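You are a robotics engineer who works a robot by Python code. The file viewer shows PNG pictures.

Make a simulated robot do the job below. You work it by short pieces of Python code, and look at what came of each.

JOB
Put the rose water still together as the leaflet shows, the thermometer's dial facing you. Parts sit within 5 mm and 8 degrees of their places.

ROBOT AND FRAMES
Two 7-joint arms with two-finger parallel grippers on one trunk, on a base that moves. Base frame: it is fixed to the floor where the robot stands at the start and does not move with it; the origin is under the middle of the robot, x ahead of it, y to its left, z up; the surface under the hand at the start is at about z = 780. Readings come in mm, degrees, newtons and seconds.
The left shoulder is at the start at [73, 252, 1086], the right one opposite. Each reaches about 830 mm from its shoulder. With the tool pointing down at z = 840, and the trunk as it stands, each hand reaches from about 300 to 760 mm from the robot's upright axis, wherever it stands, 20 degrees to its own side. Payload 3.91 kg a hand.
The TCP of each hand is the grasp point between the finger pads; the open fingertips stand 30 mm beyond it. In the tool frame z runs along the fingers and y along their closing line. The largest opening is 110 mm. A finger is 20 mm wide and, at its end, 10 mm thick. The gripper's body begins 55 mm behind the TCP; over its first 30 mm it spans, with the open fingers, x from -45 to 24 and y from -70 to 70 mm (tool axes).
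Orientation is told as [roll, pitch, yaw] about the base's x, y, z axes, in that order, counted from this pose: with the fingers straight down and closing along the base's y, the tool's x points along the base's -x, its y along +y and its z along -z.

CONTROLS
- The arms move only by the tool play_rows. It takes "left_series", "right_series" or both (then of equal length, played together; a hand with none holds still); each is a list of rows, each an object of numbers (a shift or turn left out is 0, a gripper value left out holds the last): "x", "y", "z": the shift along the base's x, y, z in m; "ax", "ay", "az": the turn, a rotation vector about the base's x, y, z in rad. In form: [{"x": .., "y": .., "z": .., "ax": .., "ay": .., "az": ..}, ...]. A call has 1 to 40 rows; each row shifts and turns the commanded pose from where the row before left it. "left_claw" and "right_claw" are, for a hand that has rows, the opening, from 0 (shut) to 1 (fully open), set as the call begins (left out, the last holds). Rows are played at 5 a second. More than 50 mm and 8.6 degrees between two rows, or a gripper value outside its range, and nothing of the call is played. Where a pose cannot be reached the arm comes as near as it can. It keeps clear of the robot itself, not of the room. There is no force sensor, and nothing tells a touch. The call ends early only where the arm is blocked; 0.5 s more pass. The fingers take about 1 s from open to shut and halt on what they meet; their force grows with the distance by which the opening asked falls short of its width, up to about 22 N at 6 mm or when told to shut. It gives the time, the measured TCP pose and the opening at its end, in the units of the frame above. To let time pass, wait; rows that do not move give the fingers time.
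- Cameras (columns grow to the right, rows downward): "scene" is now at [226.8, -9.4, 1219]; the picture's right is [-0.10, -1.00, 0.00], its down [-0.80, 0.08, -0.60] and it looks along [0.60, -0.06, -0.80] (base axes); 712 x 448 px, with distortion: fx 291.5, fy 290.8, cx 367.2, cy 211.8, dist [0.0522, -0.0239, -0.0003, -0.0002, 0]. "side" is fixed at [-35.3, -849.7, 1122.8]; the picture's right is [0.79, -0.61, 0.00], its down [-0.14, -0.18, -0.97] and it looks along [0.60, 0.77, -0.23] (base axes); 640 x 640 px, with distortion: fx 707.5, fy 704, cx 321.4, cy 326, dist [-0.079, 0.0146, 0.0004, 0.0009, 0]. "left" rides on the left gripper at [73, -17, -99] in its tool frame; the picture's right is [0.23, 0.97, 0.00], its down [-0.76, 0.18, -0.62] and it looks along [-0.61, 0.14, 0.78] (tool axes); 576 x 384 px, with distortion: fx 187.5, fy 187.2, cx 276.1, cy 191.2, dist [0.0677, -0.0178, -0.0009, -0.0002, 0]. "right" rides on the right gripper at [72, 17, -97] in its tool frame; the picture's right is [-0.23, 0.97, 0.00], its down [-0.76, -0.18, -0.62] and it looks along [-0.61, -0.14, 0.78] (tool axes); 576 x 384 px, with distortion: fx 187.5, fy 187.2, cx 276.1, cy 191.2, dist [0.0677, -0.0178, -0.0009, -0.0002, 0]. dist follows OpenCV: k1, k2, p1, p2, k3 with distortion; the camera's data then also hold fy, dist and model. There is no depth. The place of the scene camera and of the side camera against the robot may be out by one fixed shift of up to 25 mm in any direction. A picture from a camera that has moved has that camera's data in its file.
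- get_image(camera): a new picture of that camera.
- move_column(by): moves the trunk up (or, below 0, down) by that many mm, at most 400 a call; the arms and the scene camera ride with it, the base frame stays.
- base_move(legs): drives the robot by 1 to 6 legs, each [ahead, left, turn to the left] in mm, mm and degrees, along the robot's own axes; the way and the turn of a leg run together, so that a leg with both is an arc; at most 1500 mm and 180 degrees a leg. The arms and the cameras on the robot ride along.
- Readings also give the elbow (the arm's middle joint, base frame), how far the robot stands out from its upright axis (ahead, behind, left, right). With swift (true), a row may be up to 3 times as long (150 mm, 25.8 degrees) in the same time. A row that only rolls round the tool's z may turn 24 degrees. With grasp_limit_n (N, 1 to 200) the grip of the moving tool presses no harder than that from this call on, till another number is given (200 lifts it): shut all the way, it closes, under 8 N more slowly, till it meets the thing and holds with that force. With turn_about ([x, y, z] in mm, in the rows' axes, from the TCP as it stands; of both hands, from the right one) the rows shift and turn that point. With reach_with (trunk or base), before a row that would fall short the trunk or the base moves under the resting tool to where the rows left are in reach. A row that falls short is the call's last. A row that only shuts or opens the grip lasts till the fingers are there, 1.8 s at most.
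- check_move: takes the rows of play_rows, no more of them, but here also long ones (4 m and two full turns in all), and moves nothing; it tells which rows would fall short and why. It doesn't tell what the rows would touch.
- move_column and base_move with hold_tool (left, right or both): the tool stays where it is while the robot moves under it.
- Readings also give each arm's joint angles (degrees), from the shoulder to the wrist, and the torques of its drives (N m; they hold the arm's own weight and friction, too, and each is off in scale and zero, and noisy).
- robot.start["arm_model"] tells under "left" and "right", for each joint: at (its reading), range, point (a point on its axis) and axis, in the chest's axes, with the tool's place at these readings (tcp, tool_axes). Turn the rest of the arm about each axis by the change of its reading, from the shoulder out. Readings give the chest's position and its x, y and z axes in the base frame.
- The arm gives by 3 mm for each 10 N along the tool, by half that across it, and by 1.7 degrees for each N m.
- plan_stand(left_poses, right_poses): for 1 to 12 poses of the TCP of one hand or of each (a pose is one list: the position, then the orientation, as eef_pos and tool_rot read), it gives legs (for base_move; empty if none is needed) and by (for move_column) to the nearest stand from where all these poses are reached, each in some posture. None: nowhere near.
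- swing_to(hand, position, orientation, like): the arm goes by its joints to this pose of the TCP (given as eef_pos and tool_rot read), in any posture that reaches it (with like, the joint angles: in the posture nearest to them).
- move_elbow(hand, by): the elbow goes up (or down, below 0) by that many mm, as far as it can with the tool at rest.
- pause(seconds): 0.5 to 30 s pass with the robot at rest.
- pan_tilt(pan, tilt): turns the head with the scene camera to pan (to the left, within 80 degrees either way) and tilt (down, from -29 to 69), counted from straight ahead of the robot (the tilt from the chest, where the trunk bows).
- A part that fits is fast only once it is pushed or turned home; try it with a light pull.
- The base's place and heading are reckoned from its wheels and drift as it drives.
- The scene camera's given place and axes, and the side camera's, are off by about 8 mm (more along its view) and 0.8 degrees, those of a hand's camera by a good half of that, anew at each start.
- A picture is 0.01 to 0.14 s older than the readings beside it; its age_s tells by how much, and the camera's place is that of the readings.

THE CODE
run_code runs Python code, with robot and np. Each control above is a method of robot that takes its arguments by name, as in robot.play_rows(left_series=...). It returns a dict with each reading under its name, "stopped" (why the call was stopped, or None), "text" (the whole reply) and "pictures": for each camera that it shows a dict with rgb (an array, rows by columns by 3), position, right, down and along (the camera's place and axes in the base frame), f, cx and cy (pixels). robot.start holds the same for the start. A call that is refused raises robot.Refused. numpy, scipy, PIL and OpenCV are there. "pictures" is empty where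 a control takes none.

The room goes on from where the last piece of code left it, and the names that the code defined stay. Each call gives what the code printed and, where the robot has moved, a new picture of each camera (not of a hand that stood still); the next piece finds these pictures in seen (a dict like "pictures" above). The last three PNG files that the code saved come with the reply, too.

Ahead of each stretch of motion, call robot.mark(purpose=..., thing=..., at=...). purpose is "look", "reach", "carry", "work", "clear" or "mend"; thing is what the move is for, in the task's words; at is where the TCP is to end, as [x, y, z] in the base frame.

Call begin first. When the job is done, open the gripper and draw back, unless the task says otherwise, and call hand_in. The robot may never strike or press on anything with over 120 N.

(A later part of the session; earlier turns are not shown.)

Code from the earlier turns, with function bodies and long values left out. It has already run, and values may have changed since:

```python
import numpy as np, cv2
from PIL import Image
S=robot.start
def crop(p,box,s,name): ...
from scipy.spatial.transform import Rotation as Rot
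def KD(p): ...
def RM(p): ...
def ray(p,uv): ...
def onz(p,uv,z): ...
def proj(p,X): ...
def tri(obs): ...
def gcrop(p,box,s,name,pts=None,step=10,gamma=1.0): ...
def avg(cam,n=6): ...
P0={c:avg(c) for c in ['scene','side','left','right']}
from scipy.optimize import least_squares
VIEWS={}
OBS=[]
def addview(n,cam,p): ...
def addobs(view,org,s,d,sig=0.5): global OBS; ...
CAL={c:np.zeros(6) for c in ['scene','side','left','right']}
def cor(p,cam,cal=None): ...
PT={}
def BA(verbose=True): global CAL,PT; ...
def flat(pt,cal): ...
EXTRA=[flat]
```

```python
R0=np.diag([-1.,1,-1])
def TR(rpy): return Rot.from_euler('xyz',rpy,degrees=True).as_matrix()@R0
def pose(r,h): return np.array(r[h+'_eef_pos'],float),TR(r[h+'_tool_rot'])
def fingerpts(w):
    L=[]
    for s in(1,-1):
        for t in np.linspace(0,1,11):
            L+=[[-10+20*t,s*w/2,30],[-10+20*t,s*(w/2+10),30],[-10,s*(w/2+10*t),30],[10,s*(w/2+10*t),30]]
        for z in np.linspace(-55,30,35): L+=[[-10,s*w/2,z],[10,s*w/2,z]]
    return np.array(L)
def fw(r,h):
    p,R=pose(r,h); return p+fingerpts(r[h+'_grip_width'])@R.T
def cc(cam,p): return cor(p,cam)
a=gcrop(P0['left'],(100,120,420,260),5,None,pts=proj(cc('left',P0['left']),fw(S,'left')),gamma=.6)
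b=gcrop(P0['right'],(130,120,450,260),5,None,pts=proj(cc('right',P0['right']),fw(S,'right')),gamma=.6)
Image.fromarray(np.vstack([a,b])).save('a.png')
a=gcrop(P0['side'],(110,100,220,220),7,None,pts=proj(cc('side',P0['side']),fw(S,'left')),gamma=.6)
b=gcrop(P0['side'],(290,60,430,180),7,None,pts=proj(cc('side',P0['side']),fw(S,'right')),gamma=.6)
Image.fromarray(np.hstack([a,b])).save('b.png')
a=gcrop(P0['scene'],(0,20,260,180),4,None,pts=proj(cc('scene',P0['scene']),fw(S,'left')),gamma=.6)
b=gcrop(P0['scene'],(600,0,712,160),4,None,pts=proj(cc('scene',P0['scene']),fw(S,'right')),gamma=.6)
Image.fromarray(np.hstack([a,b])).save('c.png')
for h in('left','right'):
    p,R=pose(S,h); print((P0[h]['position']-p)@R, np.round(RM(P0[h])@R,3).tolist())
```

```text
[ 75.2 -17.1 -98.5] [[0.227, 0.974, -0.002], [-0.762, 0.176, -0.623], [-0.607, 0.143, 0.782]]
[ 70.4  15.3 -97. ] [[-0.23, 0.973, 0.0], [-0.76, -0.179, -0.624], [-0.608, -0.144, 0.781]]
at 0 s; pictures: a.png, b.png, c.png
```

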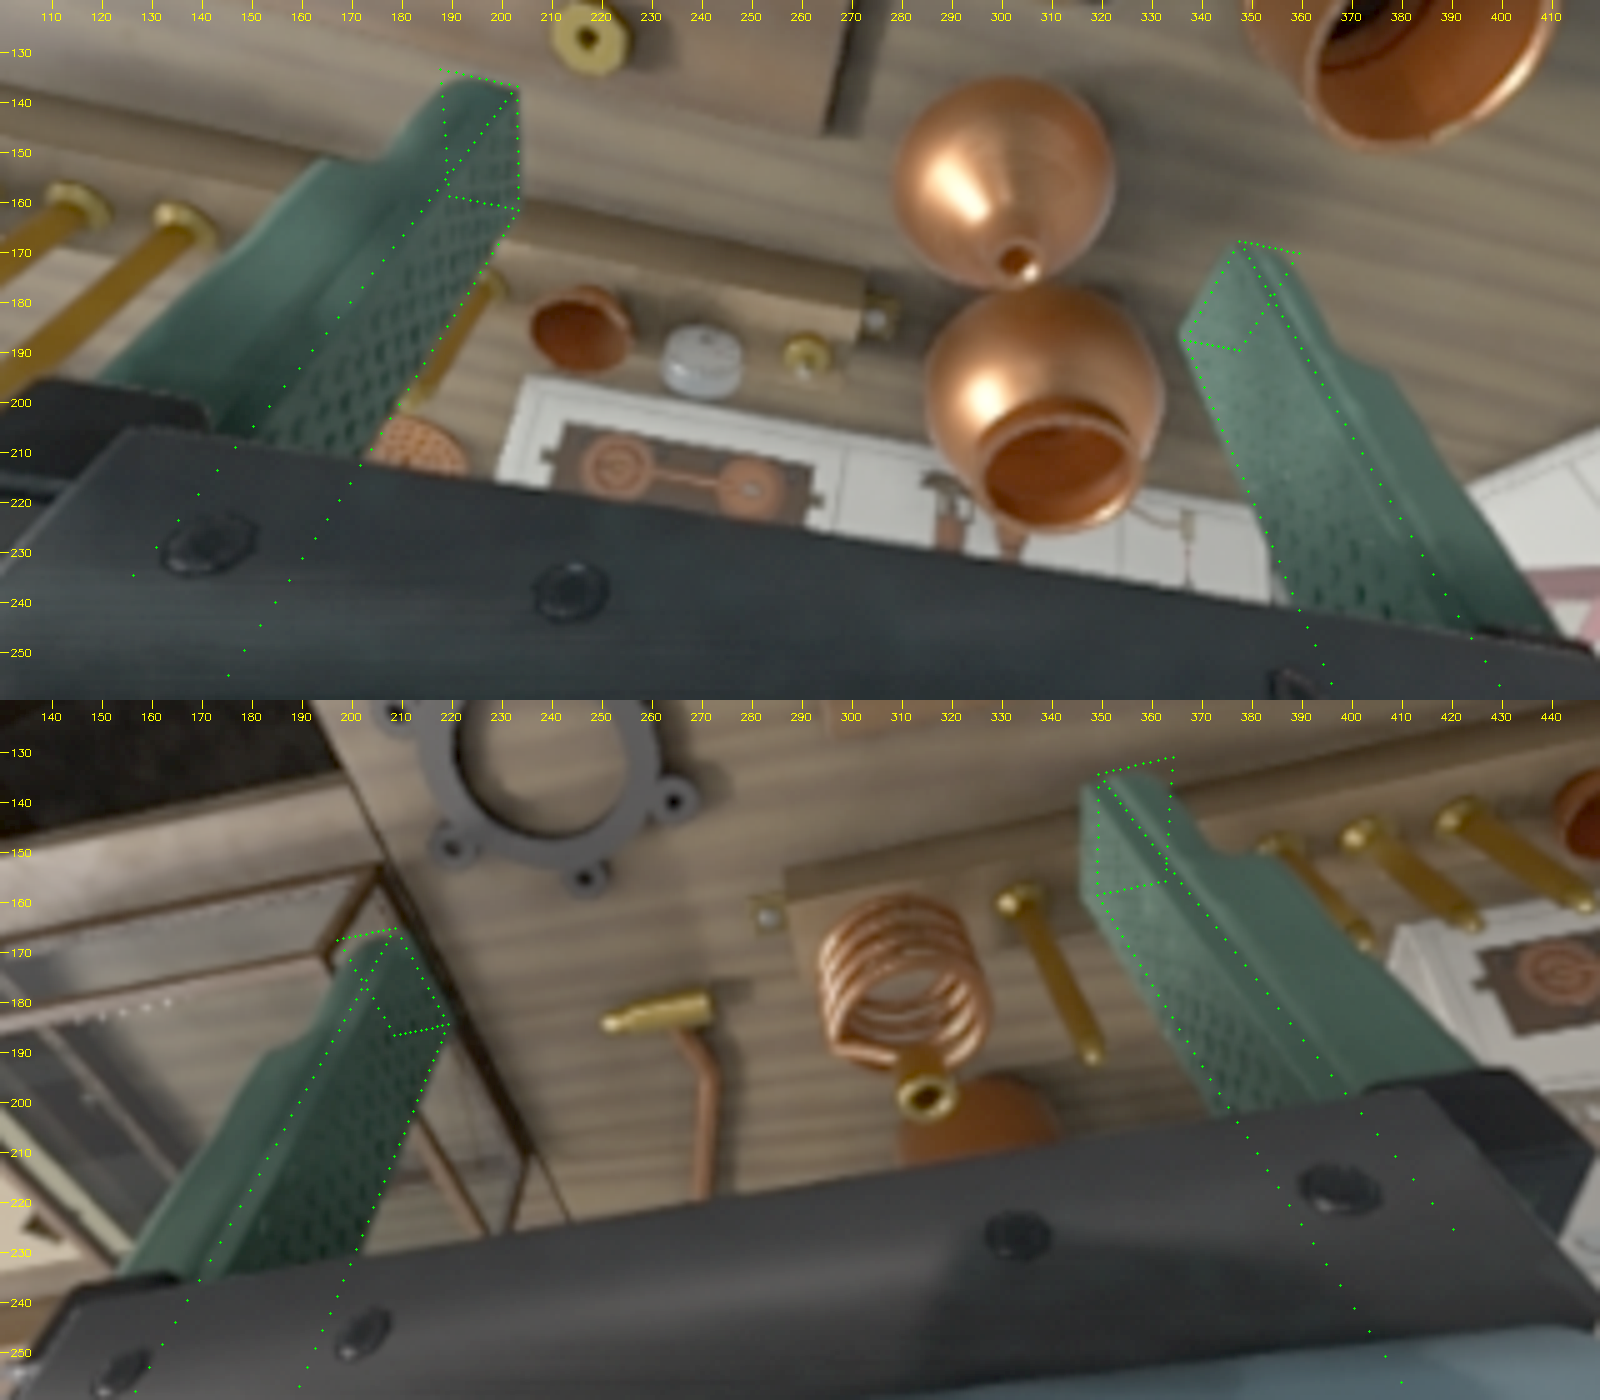

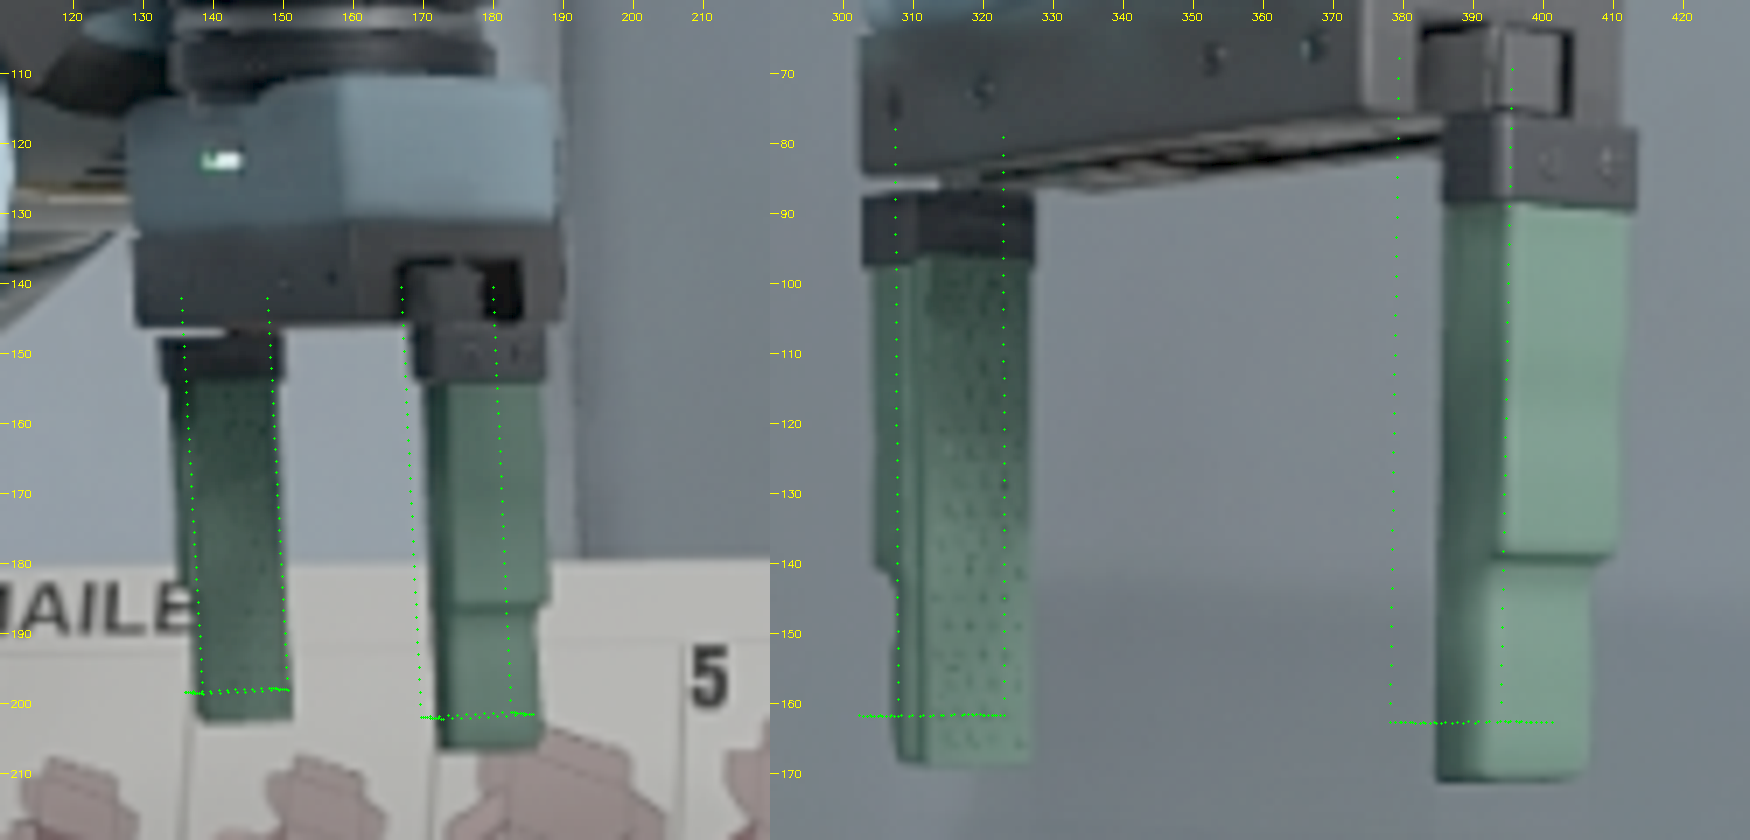

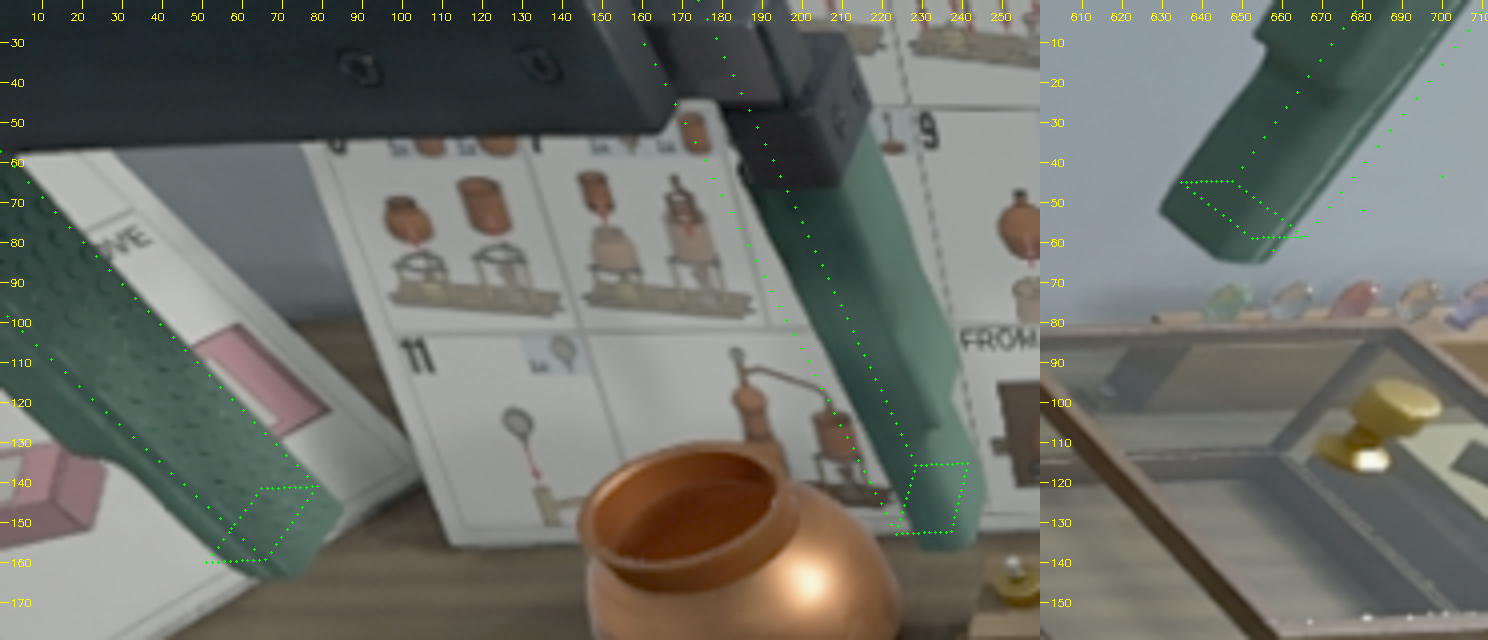

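```python
FIX=[] # view, X(base), uv, sig
def addfix(view,r,h,org,s,lst,sig=.6,off=(0,0)):
    p,R=pose(r,h); w=r[h+'_grip_width']
    for (x,sy,dy),(X,Y) in lst:
        FIX.append((view,p+R@np.array([x,sy*(w/2+dy),30.]),np.array([org[0]+(X-off[0])/s-.5,org[1]+(Y-off[1])/s-.5]),sig))
addfix('left0',S,'left',(100,120),5,[((10,-1,0),(519,88)),((-10,-1,0),(520,212)),((10,1,0),(1237,243)),((-10,1,0),(1180,337))])
addfix('right0',S,'right',(130,120),5,[((10,1,0),(1081,87)),((-10,1,0),(1081,197)),((10,-1,0),(393,233)),((-10,-1,0),(441,332))])
addfix('side0',S,'left',(110,100),7,[((-10,1,0),(293,718)),((10,-1,0),(437,749))])
addfix('side0',S,'right',(290,60),7,[((10,1,0),(928,768)),((-10,1,0),(1034,765)),((10,-1,0),(1436,781))],off=(770,0))
addfix('scene0',S,'left',(0,20),4,[((-10,1,0),(343,510)),((10,1,0),(297,577)),((10,-1,0),(922,550))],.8)
addfix('scene0',S,'right',(600,0),4,[((10,1,0),(1268,263))],1.2,off=(1040,0))
def BA(verbose=True,show=None):
    global CAL,PT,DV
    cams=list(CAL); names=sorted({o[1] for o in OBS})
    names=[n for n in names if sum(o[1]==n for o in OBS)>1]
    for n in names:
        if n not in PT: PT[n]=tri([(cor(VIEWS[o[0]][1],VIEWS[o[0]][0]),np.array(o[2:4])) for o in OBS if o[1]==n])[0]
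    byv={v:[o for o in OBS if o[0]==v and o[1] in names] for v in VIEWS}; fxv={v:[o for o in FIX if o[0]==v] for v in VIEWS}
    vs=[v for v in VIEWS if byv[v] or fxv[v]]
    x0=np.r_[np.concatenate([CAL[c] for c in cams]),np.concatenate([PT[n] for n in names]),np.zeros(6*len(vs))]
    nc=6*len(cams); npt=3*len(names)
    def un(x): return {c:x[6*i:6*i+6] for i,c in enumerate(cams)},{n:x[nc+3*i:nc+3*i+3] for i,n in enumerate(names)}
    def f(x,sh=False):
        cal,pt=un(x); r=[]
        for j,v in enumerate(vs):
            cam,p=VIEWS[v]; dv=x[nc+npt+6*j:nc+npt+6*j+6]
            q=cor(p,cam,{cam:cal[cam]+dv}); os_=byv[v]
            if os_:
                e=proj(q,np.array([pt[o[1]] for o in os_]))-np.array([o[2:4] for o in os_])
                if sh: print(v,'rms %.2f'%np.sqrt((e**2).mean()),[(o[1],ee.round(1)) for o,ee in zip(os_,e) if np.abs(ee).max()>1.0],dv.round(2) if np.abs(dv).max()>.5 else '')
                r.append((e/np.array([o[4] for o in os_])[:,None]).ravel())
            if fxv[v]:
                e=proj(q,np.array([o[1] for o in fxv[v]]))-np.array([o[2] for o in fxv[v]])
                if sh: print('   fix',v,e.round(1).tolist())
                r.append((e/np.array([o[3] for o in fxv[v]])[:,None]).ravel())
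            r.append(dv/np.array([.3,.3,.3,.08,.08,.08]))
        for c in cams:
            r.append(cal[c]/(np.array([3,3,4,.4,.4,.4]) if c in('left','right') else np.array([14,14,14,.7,.7,.7])))
        for ex in EXTRA: r.append(np.atleast_1d(ex(pt,cal)))
        return np.concatenate(r)
    s=least_squares(f,x0,loss='soft_l1',f_scale=2,x_scale='jac')
    cal,pt=un(s.x); CAL=cal; PT.update(pt)
    if verbose:
        f(s.x,True)
        cov=np.linalg.inv(s.jac.T@s.jac); sd=np.sqrt(np.diag(cov))
        for i,c in enumerate(cams): print(c,np.array2string(cal[c],precision=2),np.array2string(sd[6*i:6*i+6],precision=2))
        for i,n in enumerate(names):
            if show is None or n in show: print(n,pt[n],sd[nc+3*i:nc+3*i+3])
addobs('scene0',(30,110),6,dict(onion=(953,501),flask=(905,934),scRL=(1273,432),wick=(1341,305)))
addobs('left0',(270,70),8,dict(onion=(272,820),flask=(397,353),scRL=(40,911)))
addobs('side0',(90,265),7,dict(onion=(767,198),flask=(408,387),wick=(1262,345)),.8)
BA()
```

```text
scene0 rms 0.33 [('bFL', array([-0.5,  1.3]))] 
   fix scene0 [[0.4, -1.2], [-0.5, 0.2], [-2.3, 0.2], [2.4, -0.4]]
side0 rms 0.25 [] 
   fix side0 [[0.2, 0.3], [-0.7, 0.4], [0.3, -0.5], [0.3, -0.4], [-0.3, -0.2]]
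left0 rms 0.37 [('rNL', array([0. , 1.4]))] 
   fix left0 [[0.3, 0.2], [0.5, -0.4], [-1.1, -0.4], [-0.3, 0.3]]
right0 rms 0.37 [('l3', array([1. , 0.1]))] 
   fix right0 [[-0.7, -0.7], [-0.6, 0.6], [0.4, 0.3], [1.1, -0.7]]
scene [ 7.26 17.42 19.61 -0.79  0.76 -0.85] [1.35 1.03 0.59 0.2  0.17 0.12]
side [-4.61 16.86  7.88 -0.5  -0.35  0.09] [1.64 1.79 2.48 0.14 0.14 0.16]
left [ 1.02  1.56 -0.37  0.15 -0.48 -0.18] [0.52 0.65 0.66 0.21 0.14 0.13]
right [  1.48  -0.14 -10.48  -0.05  -0.07   0.28] [0.57 0.66 0.74 0.19 0.15 0.12]
LA [490.3  28.9 803. ] [1.1 0.7 0.9]
LB [392.8  87.6 803. ] [0.9 0.7 0.9]
LC [391.3 -26.  803. ] [0.9 0.6 0.9]
RA [ 487.  -178.9  803. ] [1.  0.6 0.9]
RB [ 390.1 -120.8  803. ] [0.9 0.6 0.9]
RC [ 388.4 -233.8  803. ] [0.9 0.7 0.9]
bFL [513.3 123.  790.4] [1.3 0.8 1. ]
bFR [ 509.7 -273.5  790.4] [1.1 0.8 1. ]
bNL [367.4 123.9 790.4] [0.9 0.7 1. ]
bNR [ 362.2 -270.   790.4] [1.  0.7 1. ]
burner [ 364.7 -350.6  821.2] [1.  0.8 1. ]
coil [ 597.9 -263.1  947. ] [1.2 0.9 1.1]
e1 [ 521.7 -350.9  792.7] [1.2 1.  1.2]
e2 [ 455.8 -350.1  787. ] [1.1 0.9 1.1]
e3 [ 422.6 -405.5  792.6] [1.1 1.  1.1]
e4 [ 454.5 -463.5  786.6] [1.2 1.1 1.2]
e5 [ 520.1 -464.3  792.2] [1.3 1.2 1.2]
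e6 [ 554.8 -408.6  786.4] [1.4 1.1 1.2]
flask [413.3 198.1 842.2] [1.  1.  1.6]
l1 [ 601.2 -122.1  940.5] [1.2 0.9 0.8]
l2 [ 600.6 -159.6  940.5] [1.2 0.9 0.8]
l3 [ 600.  -197.1  940.5] [1.1 0.9 0.8]
onion [506.4 197.9 874.3] [1.4 1.2 1.6]
rNL [580.7 155.3 818.6] [1.6 1.3 1.2]
rNR [ 573.3 -306.7  818.6] [1.3 1.  1.2]
s1 [602.8  -9.2 900.9] [1.4 1.1 1. ]
s2 [602.6 -46.7 900.9] [1.4 1.1 1. ]
s3 [602.3 -83.4 900.9] [1.6 1.2 1. ]
scL [426.9 136.5 785. ] [1.1 0.9 1.7]
scR [ 420.8 -285.1  785. ] [1.2 1.1 2.1]
scRL [595.4 164.8 798.2] [4.4 1.9 5. ]
wick [607.1 136.3 835.5] [2.1 1.3 1.8]
at 0 s; pictures: none, as the robot has not moved
```

```python
def V(n): return cor(VIEWS[n][1],VIEWS[n][0])
def px(org,s,XY): return np.array(org)+np.array(XY,float)/s-.5
def rz(p,axis,uv):
    # radius & height of a silhouette point against a vertical axis
    out=[]
    for d in ray(p,uv):
        o=p['position']; t=((np.array(axis[:2])-o[:2])@d[:2])/(d[:2]@d[:2]); X=o+t*d
        v=X[:2]-axis[:2]; out.append([np.linalg.norm(v)*np.sign(d[0]*v[1]-d[1]*v[0]),X[2]])
    return np.array(out)
def circ(c,r,n=60):
    t=np.linspace(0,2*np.pi,n,endpoint=False); return np.c_[c[0]+r*np.cos(t),c[1]+r*np.sin(t),np.full(n,c[2])]
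def fitcirc(obs,c0,r0,fixz=None,fixr=None):
    # obs: list of (picture, uv array)
    def f(x):
        r=[]
        z=x[2] if fixz is None else fixz; rr=x[3] if fixr is None else fixr
        for p,uv in obs:
            q=proj(p,circ([x[0],x[1],z],rr,720))
            for u in uv:
                i=np.argmin(((q-u)**2).sum(1)); t=q[(i+1)%720]-q[i-1]; t/=np.linalg.norm(t); e=u-q[i]; r.append(t[0]*e[1]-t[1]*e[0])
        return np.r_[r,1e-3*(x-np.r_[c0,r0])]
    s=least_squares(f,np.r_[c0,r0],diff_step=1e-4); x=s.x.copy()
    if fixz is not None:x[2]=fixz
    if fixr is not None:x[3]=fixr
    return x,np.sqrt((s.fun[:-4]**2).mean())
sc,sd,lf,rt=V('scene0'),V('side0'),V('left0'),V('right0')
# rims (outer edge)
potrim=fitcirc([(sc,px((30,110),6,[(686,250),(760,160),(880,122),(960,130),(1003,175),(800,317),(720,298)])),(lf,px((270,70),8,[(203,1165),(250,1092),(340,1063),(430,1085),(465,1140),(420,1228),(320,1255),(240,1230)])),(sd,px((90,265),7,[(889,140),(1177,134),(1030,111)]))],[610,230,880],38)
colrim=fitcirc([(sc,px((30,110),6,[(61,1050),(110,940),(240,835),(380,792),(470,815),(503,890),(450,1010),(300,1113),(180,1140),(90,1110)])),(lf,px((270,70),8,[(725,520),(790,385),(900,303),(1010,277),(1100,305),(1137,390),(1090,510),(980,605),(860,645),(770,615)])),(sd,px((90,265),7,[(64,252),(364,234),(230,210)]))],[410,320,870],38)
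print('pot',potrim,'col',colrim)
o=(90,265)
print('pot prof',rz(sd,potrim[0],px(o,7,[(889,140),(1177,134),(900,185),(1170,180),(845,265),(1225,235),(1250,310),(1246,350)])))
print('col prof',rz(sd,colrim[0],px(o,7,[(64,252),(364,234),(72,300),(362,300),(80,490),(78,505),(104,545),(106,560)])))
print('onion',rz(sd,PT['onion'],px(o,7,[(725,200),(810,198),(727,262),(815,262),(625,360),(915,330),(591,425),(965,415),(630,525),(930,515),(652,560),(914,550),(660,582),(905,575)])))
print('flask',rz(sd,PT['flask'],px(o,7,[(358,387),(458,385),(365,420),(455,420),(300,610),(547,590),(303,640),(546,630)])))
o=(80,250)
print('burner',rz(sd,PT['burner'],px(o,3,[(757,605),(806,605),(695,652),(866,652),(697,722),(865,720)])))
print('s1',rz(sd,PT['s1'],px((90,265),7,[(1598,185),(1628,185),(1586,222),(1642,222),(1586,500),(1640,500),(1567,530),(1658,530)])))
print('wick',rz(sd,PT['wick'],px((90,265),7,[(1250,350),(1273,350),(1222,385),(1298,385),(1222,408),(1298,408)])))
```

```text
pot (array([612. , 251.1, 870.1,  37.3]), np.float64(0.5751370847879357)) col (array([408.9, 302. , 861. ,  36.5]), np.float64(0.6310593874999805))
pot prof [[ 37.  869.7]
 [-37.4 869.3]
 [ 34.6 857.7]
 [-35.3 857.1]
 [ 49.5 837.1]
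 [-49.3 842.2]
 [-55.4 821.9]
 [-54.1 811.1]]
col prof [[ 35.6 859.6]
 [-36.2 859.6]
 [ 34.6 847.6]
 [-34.7 843. ]
 [ 36.3 799.6]
 [ 37.  795.8]
 [ 31.6 785.1]
 [ 31.4 781.2]]
onion [[  9.7 874.5]
 [-10.4 874.2]
 [  9.9 859.3]
 [-11.  858.5]
 [ 35.1 836.5]
 [-34.2 840.9]
 [ 43.9 821. ]
 [-45.4 819.3]
 [ 36.  795.5]
 [-36.1 794.4]
 [ 31.2 786.4]
 [-31.9 785.7]
 [ 29.6 780.7]
 [-29.5 779.5]]
flask [[ 12.  842.6]
 [-10.5 841.7]
 [ 10.9 834.7]
 [ -9.4 833.4]
 [ 28.4 790.6]
 [-28.  791.4]
 [ 28.3 783.3]
 [-27.2 781.6]]
burner [[  7.8 820.3]
 [ -8.  820.4]
 [ 28.  803.9]
 [-27.7 804.4]
 [ 27.5 778.7]
 [-27.7 780. ]]
s1 [[  3.5 897.7]
 [ -3.  897.7]
 [  6.2 889.5]
 [ -6.  889.5]
 [  6.5 827. ]
 [ -5.4 826.9]
 [ 10.7 820.1]
 [ -9.3 820.1]]
wick [[  3.5 833.9]
 [ -2.1 833.8]
 [ 10.4 825.3]
 [ -8.  824.9]
 [ 10.6 819.6]
 [ -7.9 819.1]]
at 0 s; pictures: none, as the robot has not moved
```

```python
from scipy.spatial.transform import Slerp
CMD={h:pose(S,h) for h in('left','right')}
CMD['left']=(CMD['left'][0],TR([0,0,0])); CMD['right']=(CMD['right'][0],TR([0,0,0]))
LAST=S
def Rm(R):
    R=np.array(R,float); return TR(R) if R.ndim==1 else R
def rpy(R): return Rot.from_matrix(R@R0).as_euler('xyz',degrees=True)
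def dense(start,wps,rad=30):
    Pp=[np.array(start[0],float)];Rr=[start[1]]
    for w in wps:
        Pp.append(np.array(w[0],float)); Rr.append(Rr[-1] if len(w)<2 or w[1] is None else Rm(w[1]))
    ln=[max(np.linalg.norm(Pp[i+1]-Pp[i]),np.degrees(Rot.from_matrix(Rr[i+1]@Rr[i].T).magnitude())*5.8,1e-3) for i in range(len(Pp)-1)]
    s=np.r_[0,np.cumsum(ln)]; ss=np.linspace(0,s[-1],600)
    pos=np.array([np.interp(ss,s,[p[k] for p in Pp]) for k in range(3)]).T
    for i in range(1,len(Pp)-1):
        rr=wps[i-1][2] if len(wps[i-1])>2 else rad
        d=min(rr,ln[i-1]*.5,ln[i]*.5)
        if d<=0: continue
        a=Pp[i]+(Pp[i-1]-Pp[i])*d/ln[i-1]; b=Pp[i]+(Pp[i+1]-Pp[i])*d/ln[i]
        m=np.abs(ss-s[i])<d; t=((ss[m]-s[i]+d)/(2*d))[:,None]
        pos[m]=(1-t)**2*a+2*t*(1-t)*Pp[i]+t*t*b
    return ss,pos,Slerp(s,Rot.from_matrix(Rr))
def prof(L,v,n=None):
    # eased steps
    def steps(n):
        k=np.arange(n); return np.minimum(1,np.minimum((k+1)/2.5,(n-k)/3.))
    if n is None:
        n=1
        while True:
            w=steps(n)
            if L*w.max()/w.sum()<=v*(w.max()) : break
            n+=1
    w=steps(n); return np.cumsum(w)/w.sum()*L
def mkrows(start,wps,v=42,n=None,rad=30):
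    ss,pos,sl=dense(start,wps,rad); u=np.clip(prof(ss[-1],v,n),0,ss[-1])
    pp=np.array([np.interp(u,ss,pos[:,k]) for k in range(3)]).T; RR=sl(u).as_matrix()
    rows=[];p0,Rp=start
    for p,R in zip(pp,RR):
        d=(p-p0)/1000; a=Rot.from_matrix(R@Rp.T).as_rotvec()
        rows.append(dict(x=float(d[0]),y=float(d[1]),z=float(d[2]),ax=float(a[0]),ay=float(a[1]),az=float(a[2]))); p0,Rp=p,R
    return rows,(p0,Rp)
def rep(r,hs=('left','right')):
    for h in hs:
        p,R=pose(r,h); print(h,'pos',p,'rot',np.array(r[h+'_tool_rot']),'w',r[h+'_grip_width'],'| err',p-CMD[h][0],np.degrees(Rot.from_matrix(R@CMD[h][1].T).as_rotvec()),'| q',np.array(r[h+'_joint angles']).round(0))
    if r['stopped']: print('STOPPED',r['stopped'])
def go(left=None,right=None,lw=None,rw=None,v=42,rad=30,check=False,hold=0,quiet=False,**kw):
    global LAST
    W={h:w for h,w in(('left',left),('right',right)) if w is not None}
    n=max(len(mkrows(CMD[h],W[h],v,None,rad)[0]) for h in W)
    a={};end={}
    for h in W:
        a[h+'_series'],end[h]=mkrows(CMD[h],W[h],v,n,rad); a[h+'_series']+=[dict(x=0.)]*hold
    if check:
        r=robot.check_move(**a); print(n,'rows:',r['text']); return r
    if lw is not None:a['left_claw']=min(1,lw/110)
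    if rw is not None:a['right_claw']=min(1,rw/110)
    r=robot.play_rows(**a,**kw); LAST=r
    for h in W: CMD[h]=end[h]
    if not quiet or r['stopped']: rep(r,W)
    return r
def grip(h,w,**kw):
    global LAST
    r=robot.play_rows(**{h+'_series':[dict(x=0.)],h+'_claw':min(1,w/110)},**kw); LAST=r; rep(r,[h]); return r
LCEN=(PT['LA']+PT['LB']+PT['LC'])/3; RCEN=(PT['RA']+PT['RB']+PT['RC'])/3
print(LCEN,RCEN,np.linalg.norm(LCEN-RCEN))
go(left=[([413,198,900],[0,0,0]),([413,198,858],),([413,198,920],),([422,-178,920],[0,0,-20]),([422,-178,866],)],check=True)
go(right=[([365,-351,880],[0,0,0]),([365,-351,822],),([365,-351,880],),([425,30,880],),([425,30,830],)],check=True)
```

```text
[424.8  30.2 803. ] [ 421.8 -177.8  803. ] 208.0397360082041
19 rows: left hand would fall short: row 17 (row 17: the arm would meet the robot's body; short by 6.0 mm and 0.0 degrees; the last pose is in reach with the trunk moved by 50.0 mm; with reach_with the robot looks for a place from which the rows are in reach)
21 rows: right hand would fall short: row 16, 17, 18, 19, 20 (row 16: joint 2 at its end (1 is at the shoulder); short by 18.0 mm and 0.0 degrees; the last pose is in reach with the trunk moved by 50.0 mm; with reach_with the robot looks for a place from which the rows are in reach)
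at 0 s; pictures: scene, side
```

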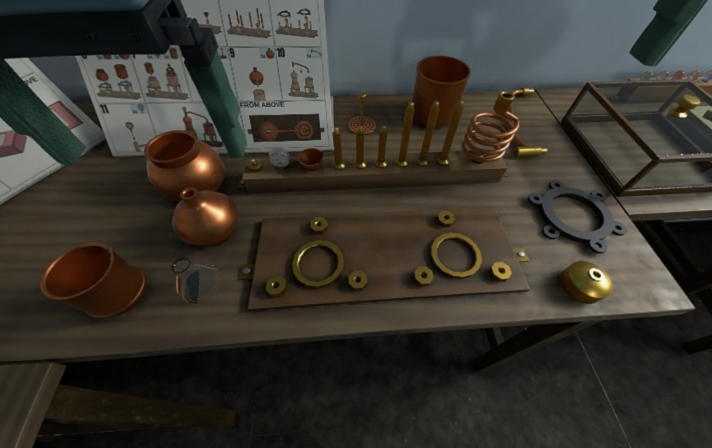

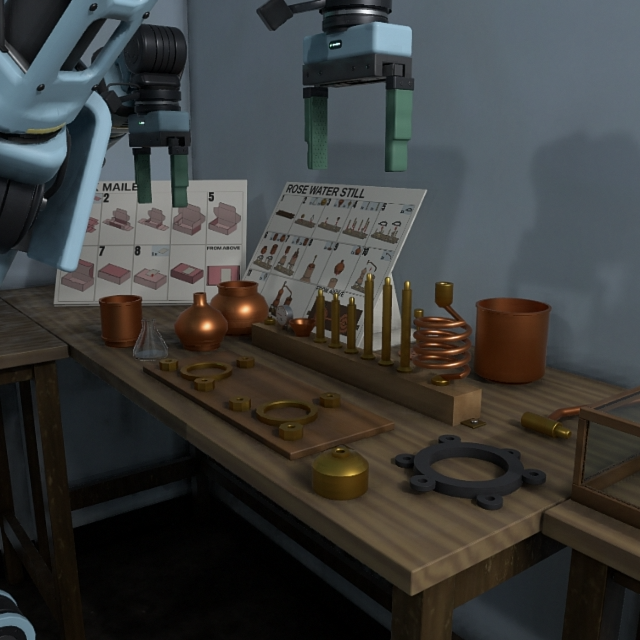

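```python
def chk(**k):
    W=k; n=max(len(mkrows(CMD[h],W[h])[0]) for h in W); a={h+'_series':mkrows(CMD[h],W[h],42,min(n,40))[0] for h in W}
    t=robot.check_move(**a)['text']; return '%d rows: '%n+t.replace('; with reach_with the robot looks for a place from which the rows are in reach','')
for y in(-60,-40,0,20):
    print('L',y,chk(left=[([413,198,900],[0,0,0]),([413,198,858],),([413,198,920],),([422,-178,900],[0,0,y]),([422,-178,866],)]))
for y in(-30,20,40,60):
    print('R',y,chk(right=[([365,-351,880],[0,0,0]),([365,-351,822],),([365,-351,880],),([425,30,880],[0,0,y]),([425,30,830],)]))
b=fitcirc([(sc,px((230,50),5,[(935,85),(975,40),(1050,30),(1150,52),(1203,105),(1170,155),(1090,170),(990,145)])),(sd,px((80,250),3,[(1187,160),(1413,176),(1300,144),(1300,197)]))],[740,-210,880],45); print('bucket',b)
print('bucket prof',rz(sd,b[0],px((80,250),3,[(1187,160),(1413,176),(1190,200),(1405,215),(1184,360),(1396,372),(1230,393),(1350,397)])))
print('sieve',tri([(sc,px((230,50),5,(662,222))),(sd,px((80,250),3,(1016,180)))]),onz(sc,px((230,50),5,[(661,376),(590,376),(732,376)]),785))
print('pipe',onz(sc,px((230,50),5,[(1425,510),(1555,503),(1588,500),(1520,203),(1465,207)]),790))
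print(tri([(sc,px((230,50),5,(1588,500))),(sd,px((80,250),3,(1470,551))),(rt,px((190,0),5,(304,924)))]))
```

```text
L -60 19 rows: left hand would fall short: row 18 (row 18: the arm would meet the robot's body; short by 11.0 mm and 0.0 degrees; the last pose is in reach with the trunk moved by 50.0 mm)
L -40 19 rows: left hand would fall short: row 18 (row 18: the arm would meet the robot's body; short by 11.0 mm and 0.0 degrees; the last pose is in reach with the trunk moved by 50.0 mm)
L 0 19 rows: left hand would fall short: row 18 (row 18: the arm would meet the robot's body; short by 11.0 mm and 0.0 degrees; the last pose is in reach with the trunk moved by 50.0 mm)
L 20 19 rows: left hand would fall short: row 18 (row 18: the arm would meet the robot's body; short by 11.0 mm and 0.0 degrees; the last pose is in reach with the trunk moved by 50.0 mm)
R -30 21 rows: right hand would fall short: row 16, 17, 18, 19, 20 (row 16: joint 2 at its end (1 is at the shoulder); short by 18.0 mm and 1.0 degrees; the last pose is in reach with the trunk moved by 50.0 mm)
R 20 21 rows: right hand would fall short: row 16, 17, 18, 19, 20 (row 16: joint 2 at its end (1 is at the shoulder); short by 18.0 mm and 1.0 degrees; the last pose is in reach with the trunk moved by 50.0 mm)
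R 40 21 rows: right hand would fall short: row 16, 17, 18, 19, 20 (row 16: joint 2 at its end (1 is at the shoulder); short by 18.0 mm and 2.0 degrees; the last pose is in reach with the trunk moved by 50.0 mm)
R 60 21 rows: right hand would fall short: row 16, 17, 18, 19, 20 (row 16: joint 2 at its end (1 is at the shoulder); short by 18.0 mm and 3.0 degrees; the last pose is in reach with the trunk moved by 50.0 mm)
bucket (array([ 785.2, -227.3,  888.5,   53.2]), np.float64(0.7577304841908064))
bucket prof [[ 53.7 889.4]
 [-52.2 887.5]
 [ 51.3 869.5]
 [-49.9 868.2]
 [ 50.2 787.7]
 [-51.4 789.7]
 [ 26.9 771.8]
 [-30.7 774.6]]
sieve (array([759.9, -62.7, 856.9]), [array([-0.1,  0.4]), array([ 0.2, -0.3])]) [[758.7 -62.6 785. ]
 [760.8 -31.5 785. ]
 [756.6 -93.9 785. ]]
pipe [[ 643.3 -362.3  790. ]
 [ 642.9 -415.9  790. ]
 [ 643.5 -429.9  790. ]
 [ 852.3 -492.4  790. ]
 [ 851.2 -464.4  790. ]]
(array([ 640. , -426.3,  792.6]), [array([-0.3,  0.3]), array([-0. , -0.3]), array([-0.2,  0.1])])
at 0 s; pictures: scene, side
```

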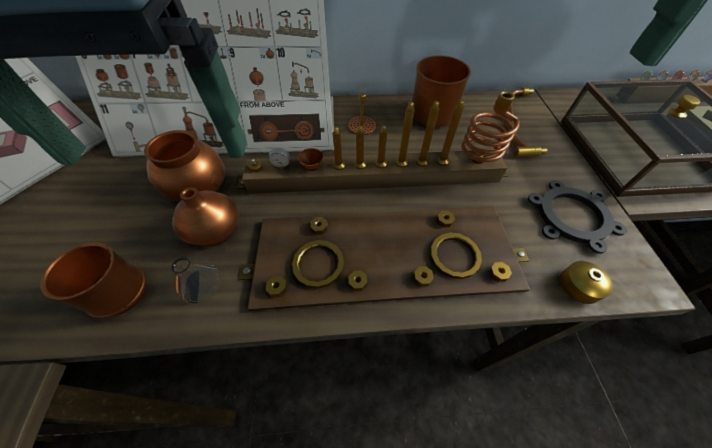

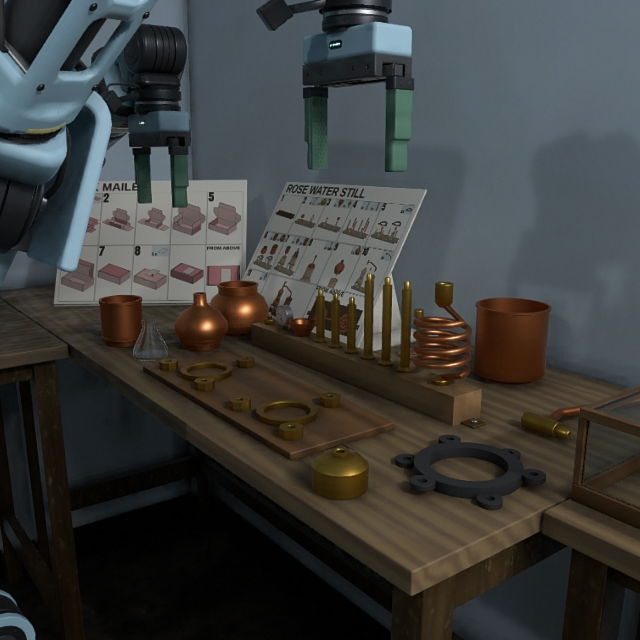

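```python
AM=S['arm_model']
def chest(r): return np.array(r['chest position'],float),np.array(r['chest axes'],float).T
def FK(h,q,ch=None,full=False):
    m=AM[h]; R=np.eye(3); t=np.zeros(3); pts=[];axs=[]
    for i in range(7):
        a=np.array(m['axis'][i]);a/=np.linalg.norm(a); p=np.array(m['point'][i]); pts.append(R@p+t); axs.append(R@a)
        Ri=Rot.from_rotvec(a*np.radians(q[i]-m['at'][i])).as_matrix()
        t=R@(p-Ri@p)+t; R=R@Ri
    cp,cR=ch or chest(LAST)
    out=cp+cR@(R@np.array(m['tcp'])+t),cR@R@np.array(m['tool_axes']).T
    return out+(cp+np.array(pts)@cR.T,) if full else out
print(FK('left',S['left_joint angles'],full=True)); print(FK('right',S['right_joint angles'],full=True))
def IKs(h,p,R,ch=None,n=25,seed=0,q0=None):
    R=Rm(R); rg=np.array(AM[h]['range']); rs=np.random.RandomState(seed); out=[]
    mid=rg.mean(1); half=(rg[:,1]-rg[:,0])/2
    def f(q):
        a,B=FK(h,q,ch); return np.r_[a-p,Rot.from_matrix(B@R.T).as_rotvec()*300,0.5*((q-mid)/half)**4]
    for k in range(n):
        s=least_squares(f,rs.uniform(rg[:,0],rg[:,1]) if q0 is None else np.clip(q0,rg[:,0]+.1,rg[:,1]-.1),bounds=(rg[:,0],rg[:,1]),max_nfev=60)
        if np.abs(s.fun[:6]).max()<1.5 and not any(np.abs(s.x-o[0]).max()<25 for o in out):
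            out.append((s.x,np.minimum(s.x-rg[:,0],rg[:,1]-s.x).min(),FK(h,s.x,ch,True)[2][3]))
    return sorted(out,key=lambda o:-o[1])
for h,p,R in[('right',[425,30,830],[0,0,0]),('right',[365,-351,822],[0,0,0]),('left',[422,-178,866],[0,0,0])]:
    print(h,p)
    for o in IKs(h,np.array(p),R,n=10): print('  ',o[0].round(0),'margin %.0f'%o[1],'elbow',o[2].round(0))
print(robot.plan_stand(left_poses=[[422,-178,866,0,0,0],[413,198,858,0,0,0],[612,251,880,0,0,0]],right_poses=[[425,30,830,0,0,0],[365,-351,822,0,0,0],[600,-197,920,0,0,0]])['text'])
```

```text
(array([ 413.6,  128.6, 1059. ]), array([[-1., -0., -0.],
       [-0.,  1.,  0.],
       [ 0.,  0., -1.]]), array([[  73.9,  182.4, 1085.2],
       [  73.9,  252.4, 1085.2],
       [ 159.3,  304. , 1088.7],
       [ 371.8,  401.6, 1111.4],
       [ 404.8,  317.3, 1160.1],
       [ 414. ,  128.5, 1249. ],
       [ 413.8,  128.6, 1194. ]]))
(array([ 425.2, -299.1, 1116.4]), array([[-1., -0.,  0.],
       [-0.,  1., -0.],
       [-0., -0., -1.]]), array([[  73.9, -181.6, 1085.2],
       [  73.9, -251.6, 1085.2],
       [  95.8, -323.4, 1151.1],
       [ 173.6, -478.1, 1309.7],
       [ 264.4, -431.7, 1322.4],
       [ 425. , -298.9, 1306.4],
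       [ 425. , -298.9, 1251.4]]))
right [425, 30, 830]
   [ 138.    2. -119.  101.  -76.   60.  -90.] margin 25 elbow [ 397. -239. 1169.]
   [ 106.   10.  -86.  101. -104.   94.  -90.] margin 21 elbow [ 397. -277. 1005.]
   [105.   9. -85. 101.  76. -95.  90.] margin 20 elbow [ 396. -277. 1000.]
right [365, -351, 822]
   [ -13.  113.   21.  132.  -94.   60. -124.] margin 12 elbow [ 191. -554. 1167.]
   [ 103.   80.  -86.  132. -101.   82. -127.] margin 12 elbow [ 157. -574. 1060.]
   [  53.   72.  -30.  132. -107.   97. -131.] margin 12 elbow [ 142. -563.  986.]
   [ 84.  79. -65. 132.  77. -86.  52.] margin 12 elbow [ 153. -573. 1042.]
   [157. -19. 146. 132.  86.  38.  86.] margin 1 elbow [ 347. -160. 1254.]
left [422, -178, 866]
   [121. -17. -96.  72. -87.  84. -92.] margin 6 elbow [ 384.  127. 1086.]
   [108. -17. -81.  72.  74. -98.  87.] margin 6 elbow [ 376.  125. 1022.]
legs: [[75.0, -75.0, 0.0]]
by: 100.0
at 0 s; pictures: scene, side
```

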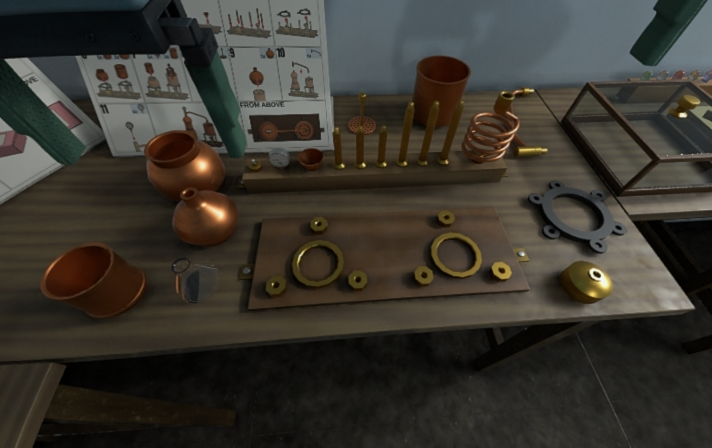

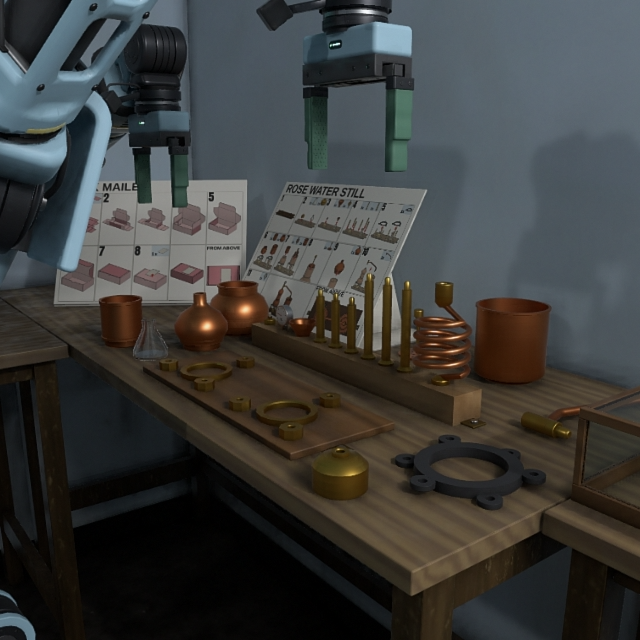

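```python
robot.mark(purpose='reach',thing='glass flask',at=[413,198,905])
r=robot.move_column(by=80); print(r['text']); LAST=r
for h in CMD: CMD[h]=pose(r,h)
print(chk(left=[([413,198,905],[0,0,0])]))
r=go(left=[([413,198,905],[0,0,0])],lw=50)
print(r['chest position'],r['chest axes'])
```

```text
time_s: 1.6
left_eef_pos: [413.2, 127.4, 1139.8]
left_tool_rot: [-0.1, 0.1, 0.0]
left_grip_width: 109.8
left_joint angles: [115.6, 30.6, -63.3, 111.3, 102.8, -115.1, 84.0]
left_joint torques: [16.94, 2.78, 6.05, 1.57, 0.05, -0.04, -0.03]
left_elbow: [355.8, 398.8, 1193.4]
right_eef_pos: [425.6, -300.7, 1196.5]
right_tool_rot: [0.0, 0.1, 0.1]
right_grip_width: 109.9
right_joint angles: [3.3, 136.8, 35.2, 106.5, 133.3, -83.8, 37.0]
right_joint torques: [14.88, 3.86, 7.87, -5.47, 0.04, -0.09, 0.06]
right_elbow: [167.6, -468.2, 1398.0]
trunk travel left (down, up): [-430.0, 84.0]
robot x, y, heading: [-0.8, 1.8, 0.0]
stands out: [477.0, 280.0, 472.0, 549.0]
chest position: [36.4, -0.7, 1176.4]
chest axes: [[0.9168, 0.0, -0.3993], [0.0, 1.0, 0.0001], [0.3993, -0.0001, 0.9168]]
head pan, tilt: [-5.6, 53.0]
8 rows: every row is in reach
left pos [412.5 197.9 905.7] rot [0.  0.1 0.1] w 50.6 | err [-0.5 -0.1  0.7] [-0.   0.1  0.1] | q [100.  49. -87. 121.  78. -88.  72.]
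[37.1, -0.8, 1174.7] [[0.916, 0.0, -0.4012], [0.0, 1.0, -0.0001], [0.4012, 0.0001, 0.916]]
at 4 s; pictures: scene, right, left, side
```

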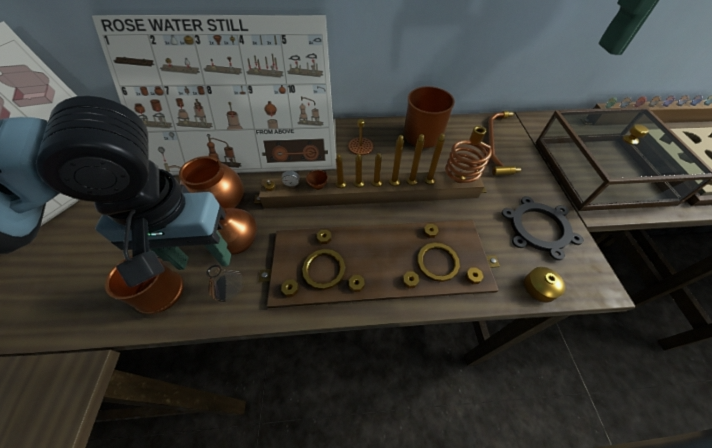

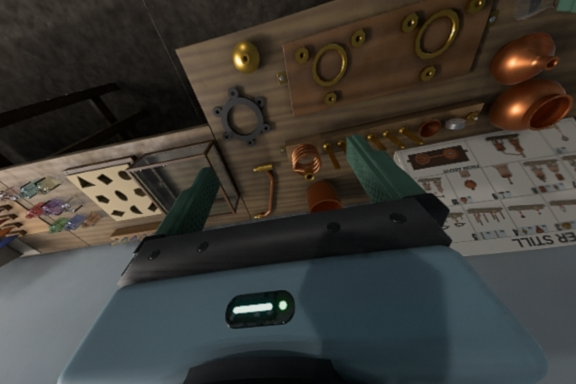

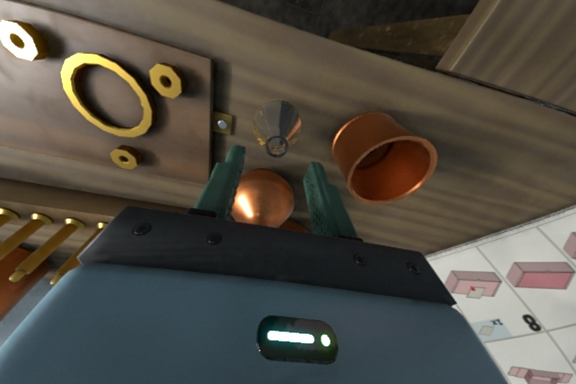

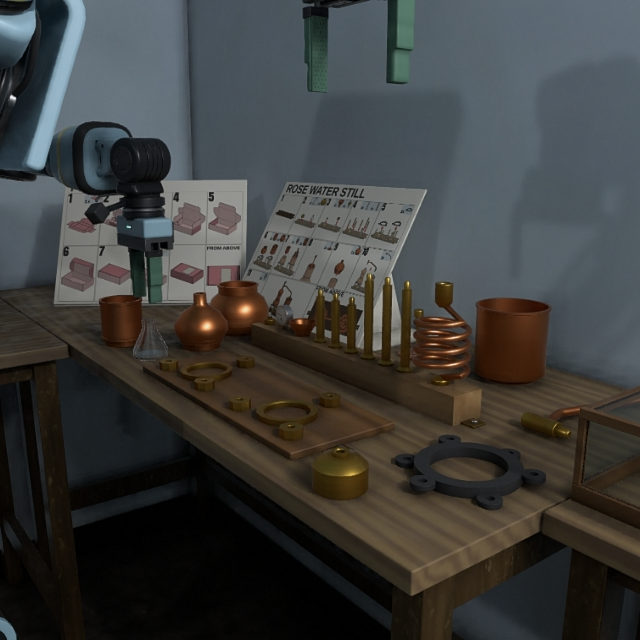

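```python
def snap(n,cams=('scene','side','left','right'),k=4):
    for c in cams: addview(c+str(n),c,avg(c,k))
    RD[n]=LAST
RD={0:S}
snap(1)
p=VIEWS['scene1'][1]
H=cv2.getPerspectiveTransform(np.float32([[93,15],[327,15],[335,172],[140,176]]),np.float32([[0,0],[1600,0],[1600,1230],[0,1230]]))
w=cv2.warpPerspective(p['rgb'],H,(1600,1230),flags=cv2.INTER_LANCZOS4)
w=cv2.addWeighted(w,1.9,cv2.GaussianBlur(w,(0,0),7),-.7,0)
Image.fromarray(w).save('a.png')
gcrop(VIEWS['left1'][1],(0,0,350,200),5,'b.png',gamma=.7,pts=np.vstack([proj(V('left1'),np.array([PT[k] for k in ['LA','LB','LC','scL','bNL','flask']])),proj(V('left1'),fw(LAST,'left'))]))
gcrop(VIEWS['right1'][1],(200,10,530,230),5,'c.png',gamma=.7,pts=proj(V('right1'),np.array(list(PT.values()))))
```

```text
at 4 s; pictures: a.png, b.png, c.png
```

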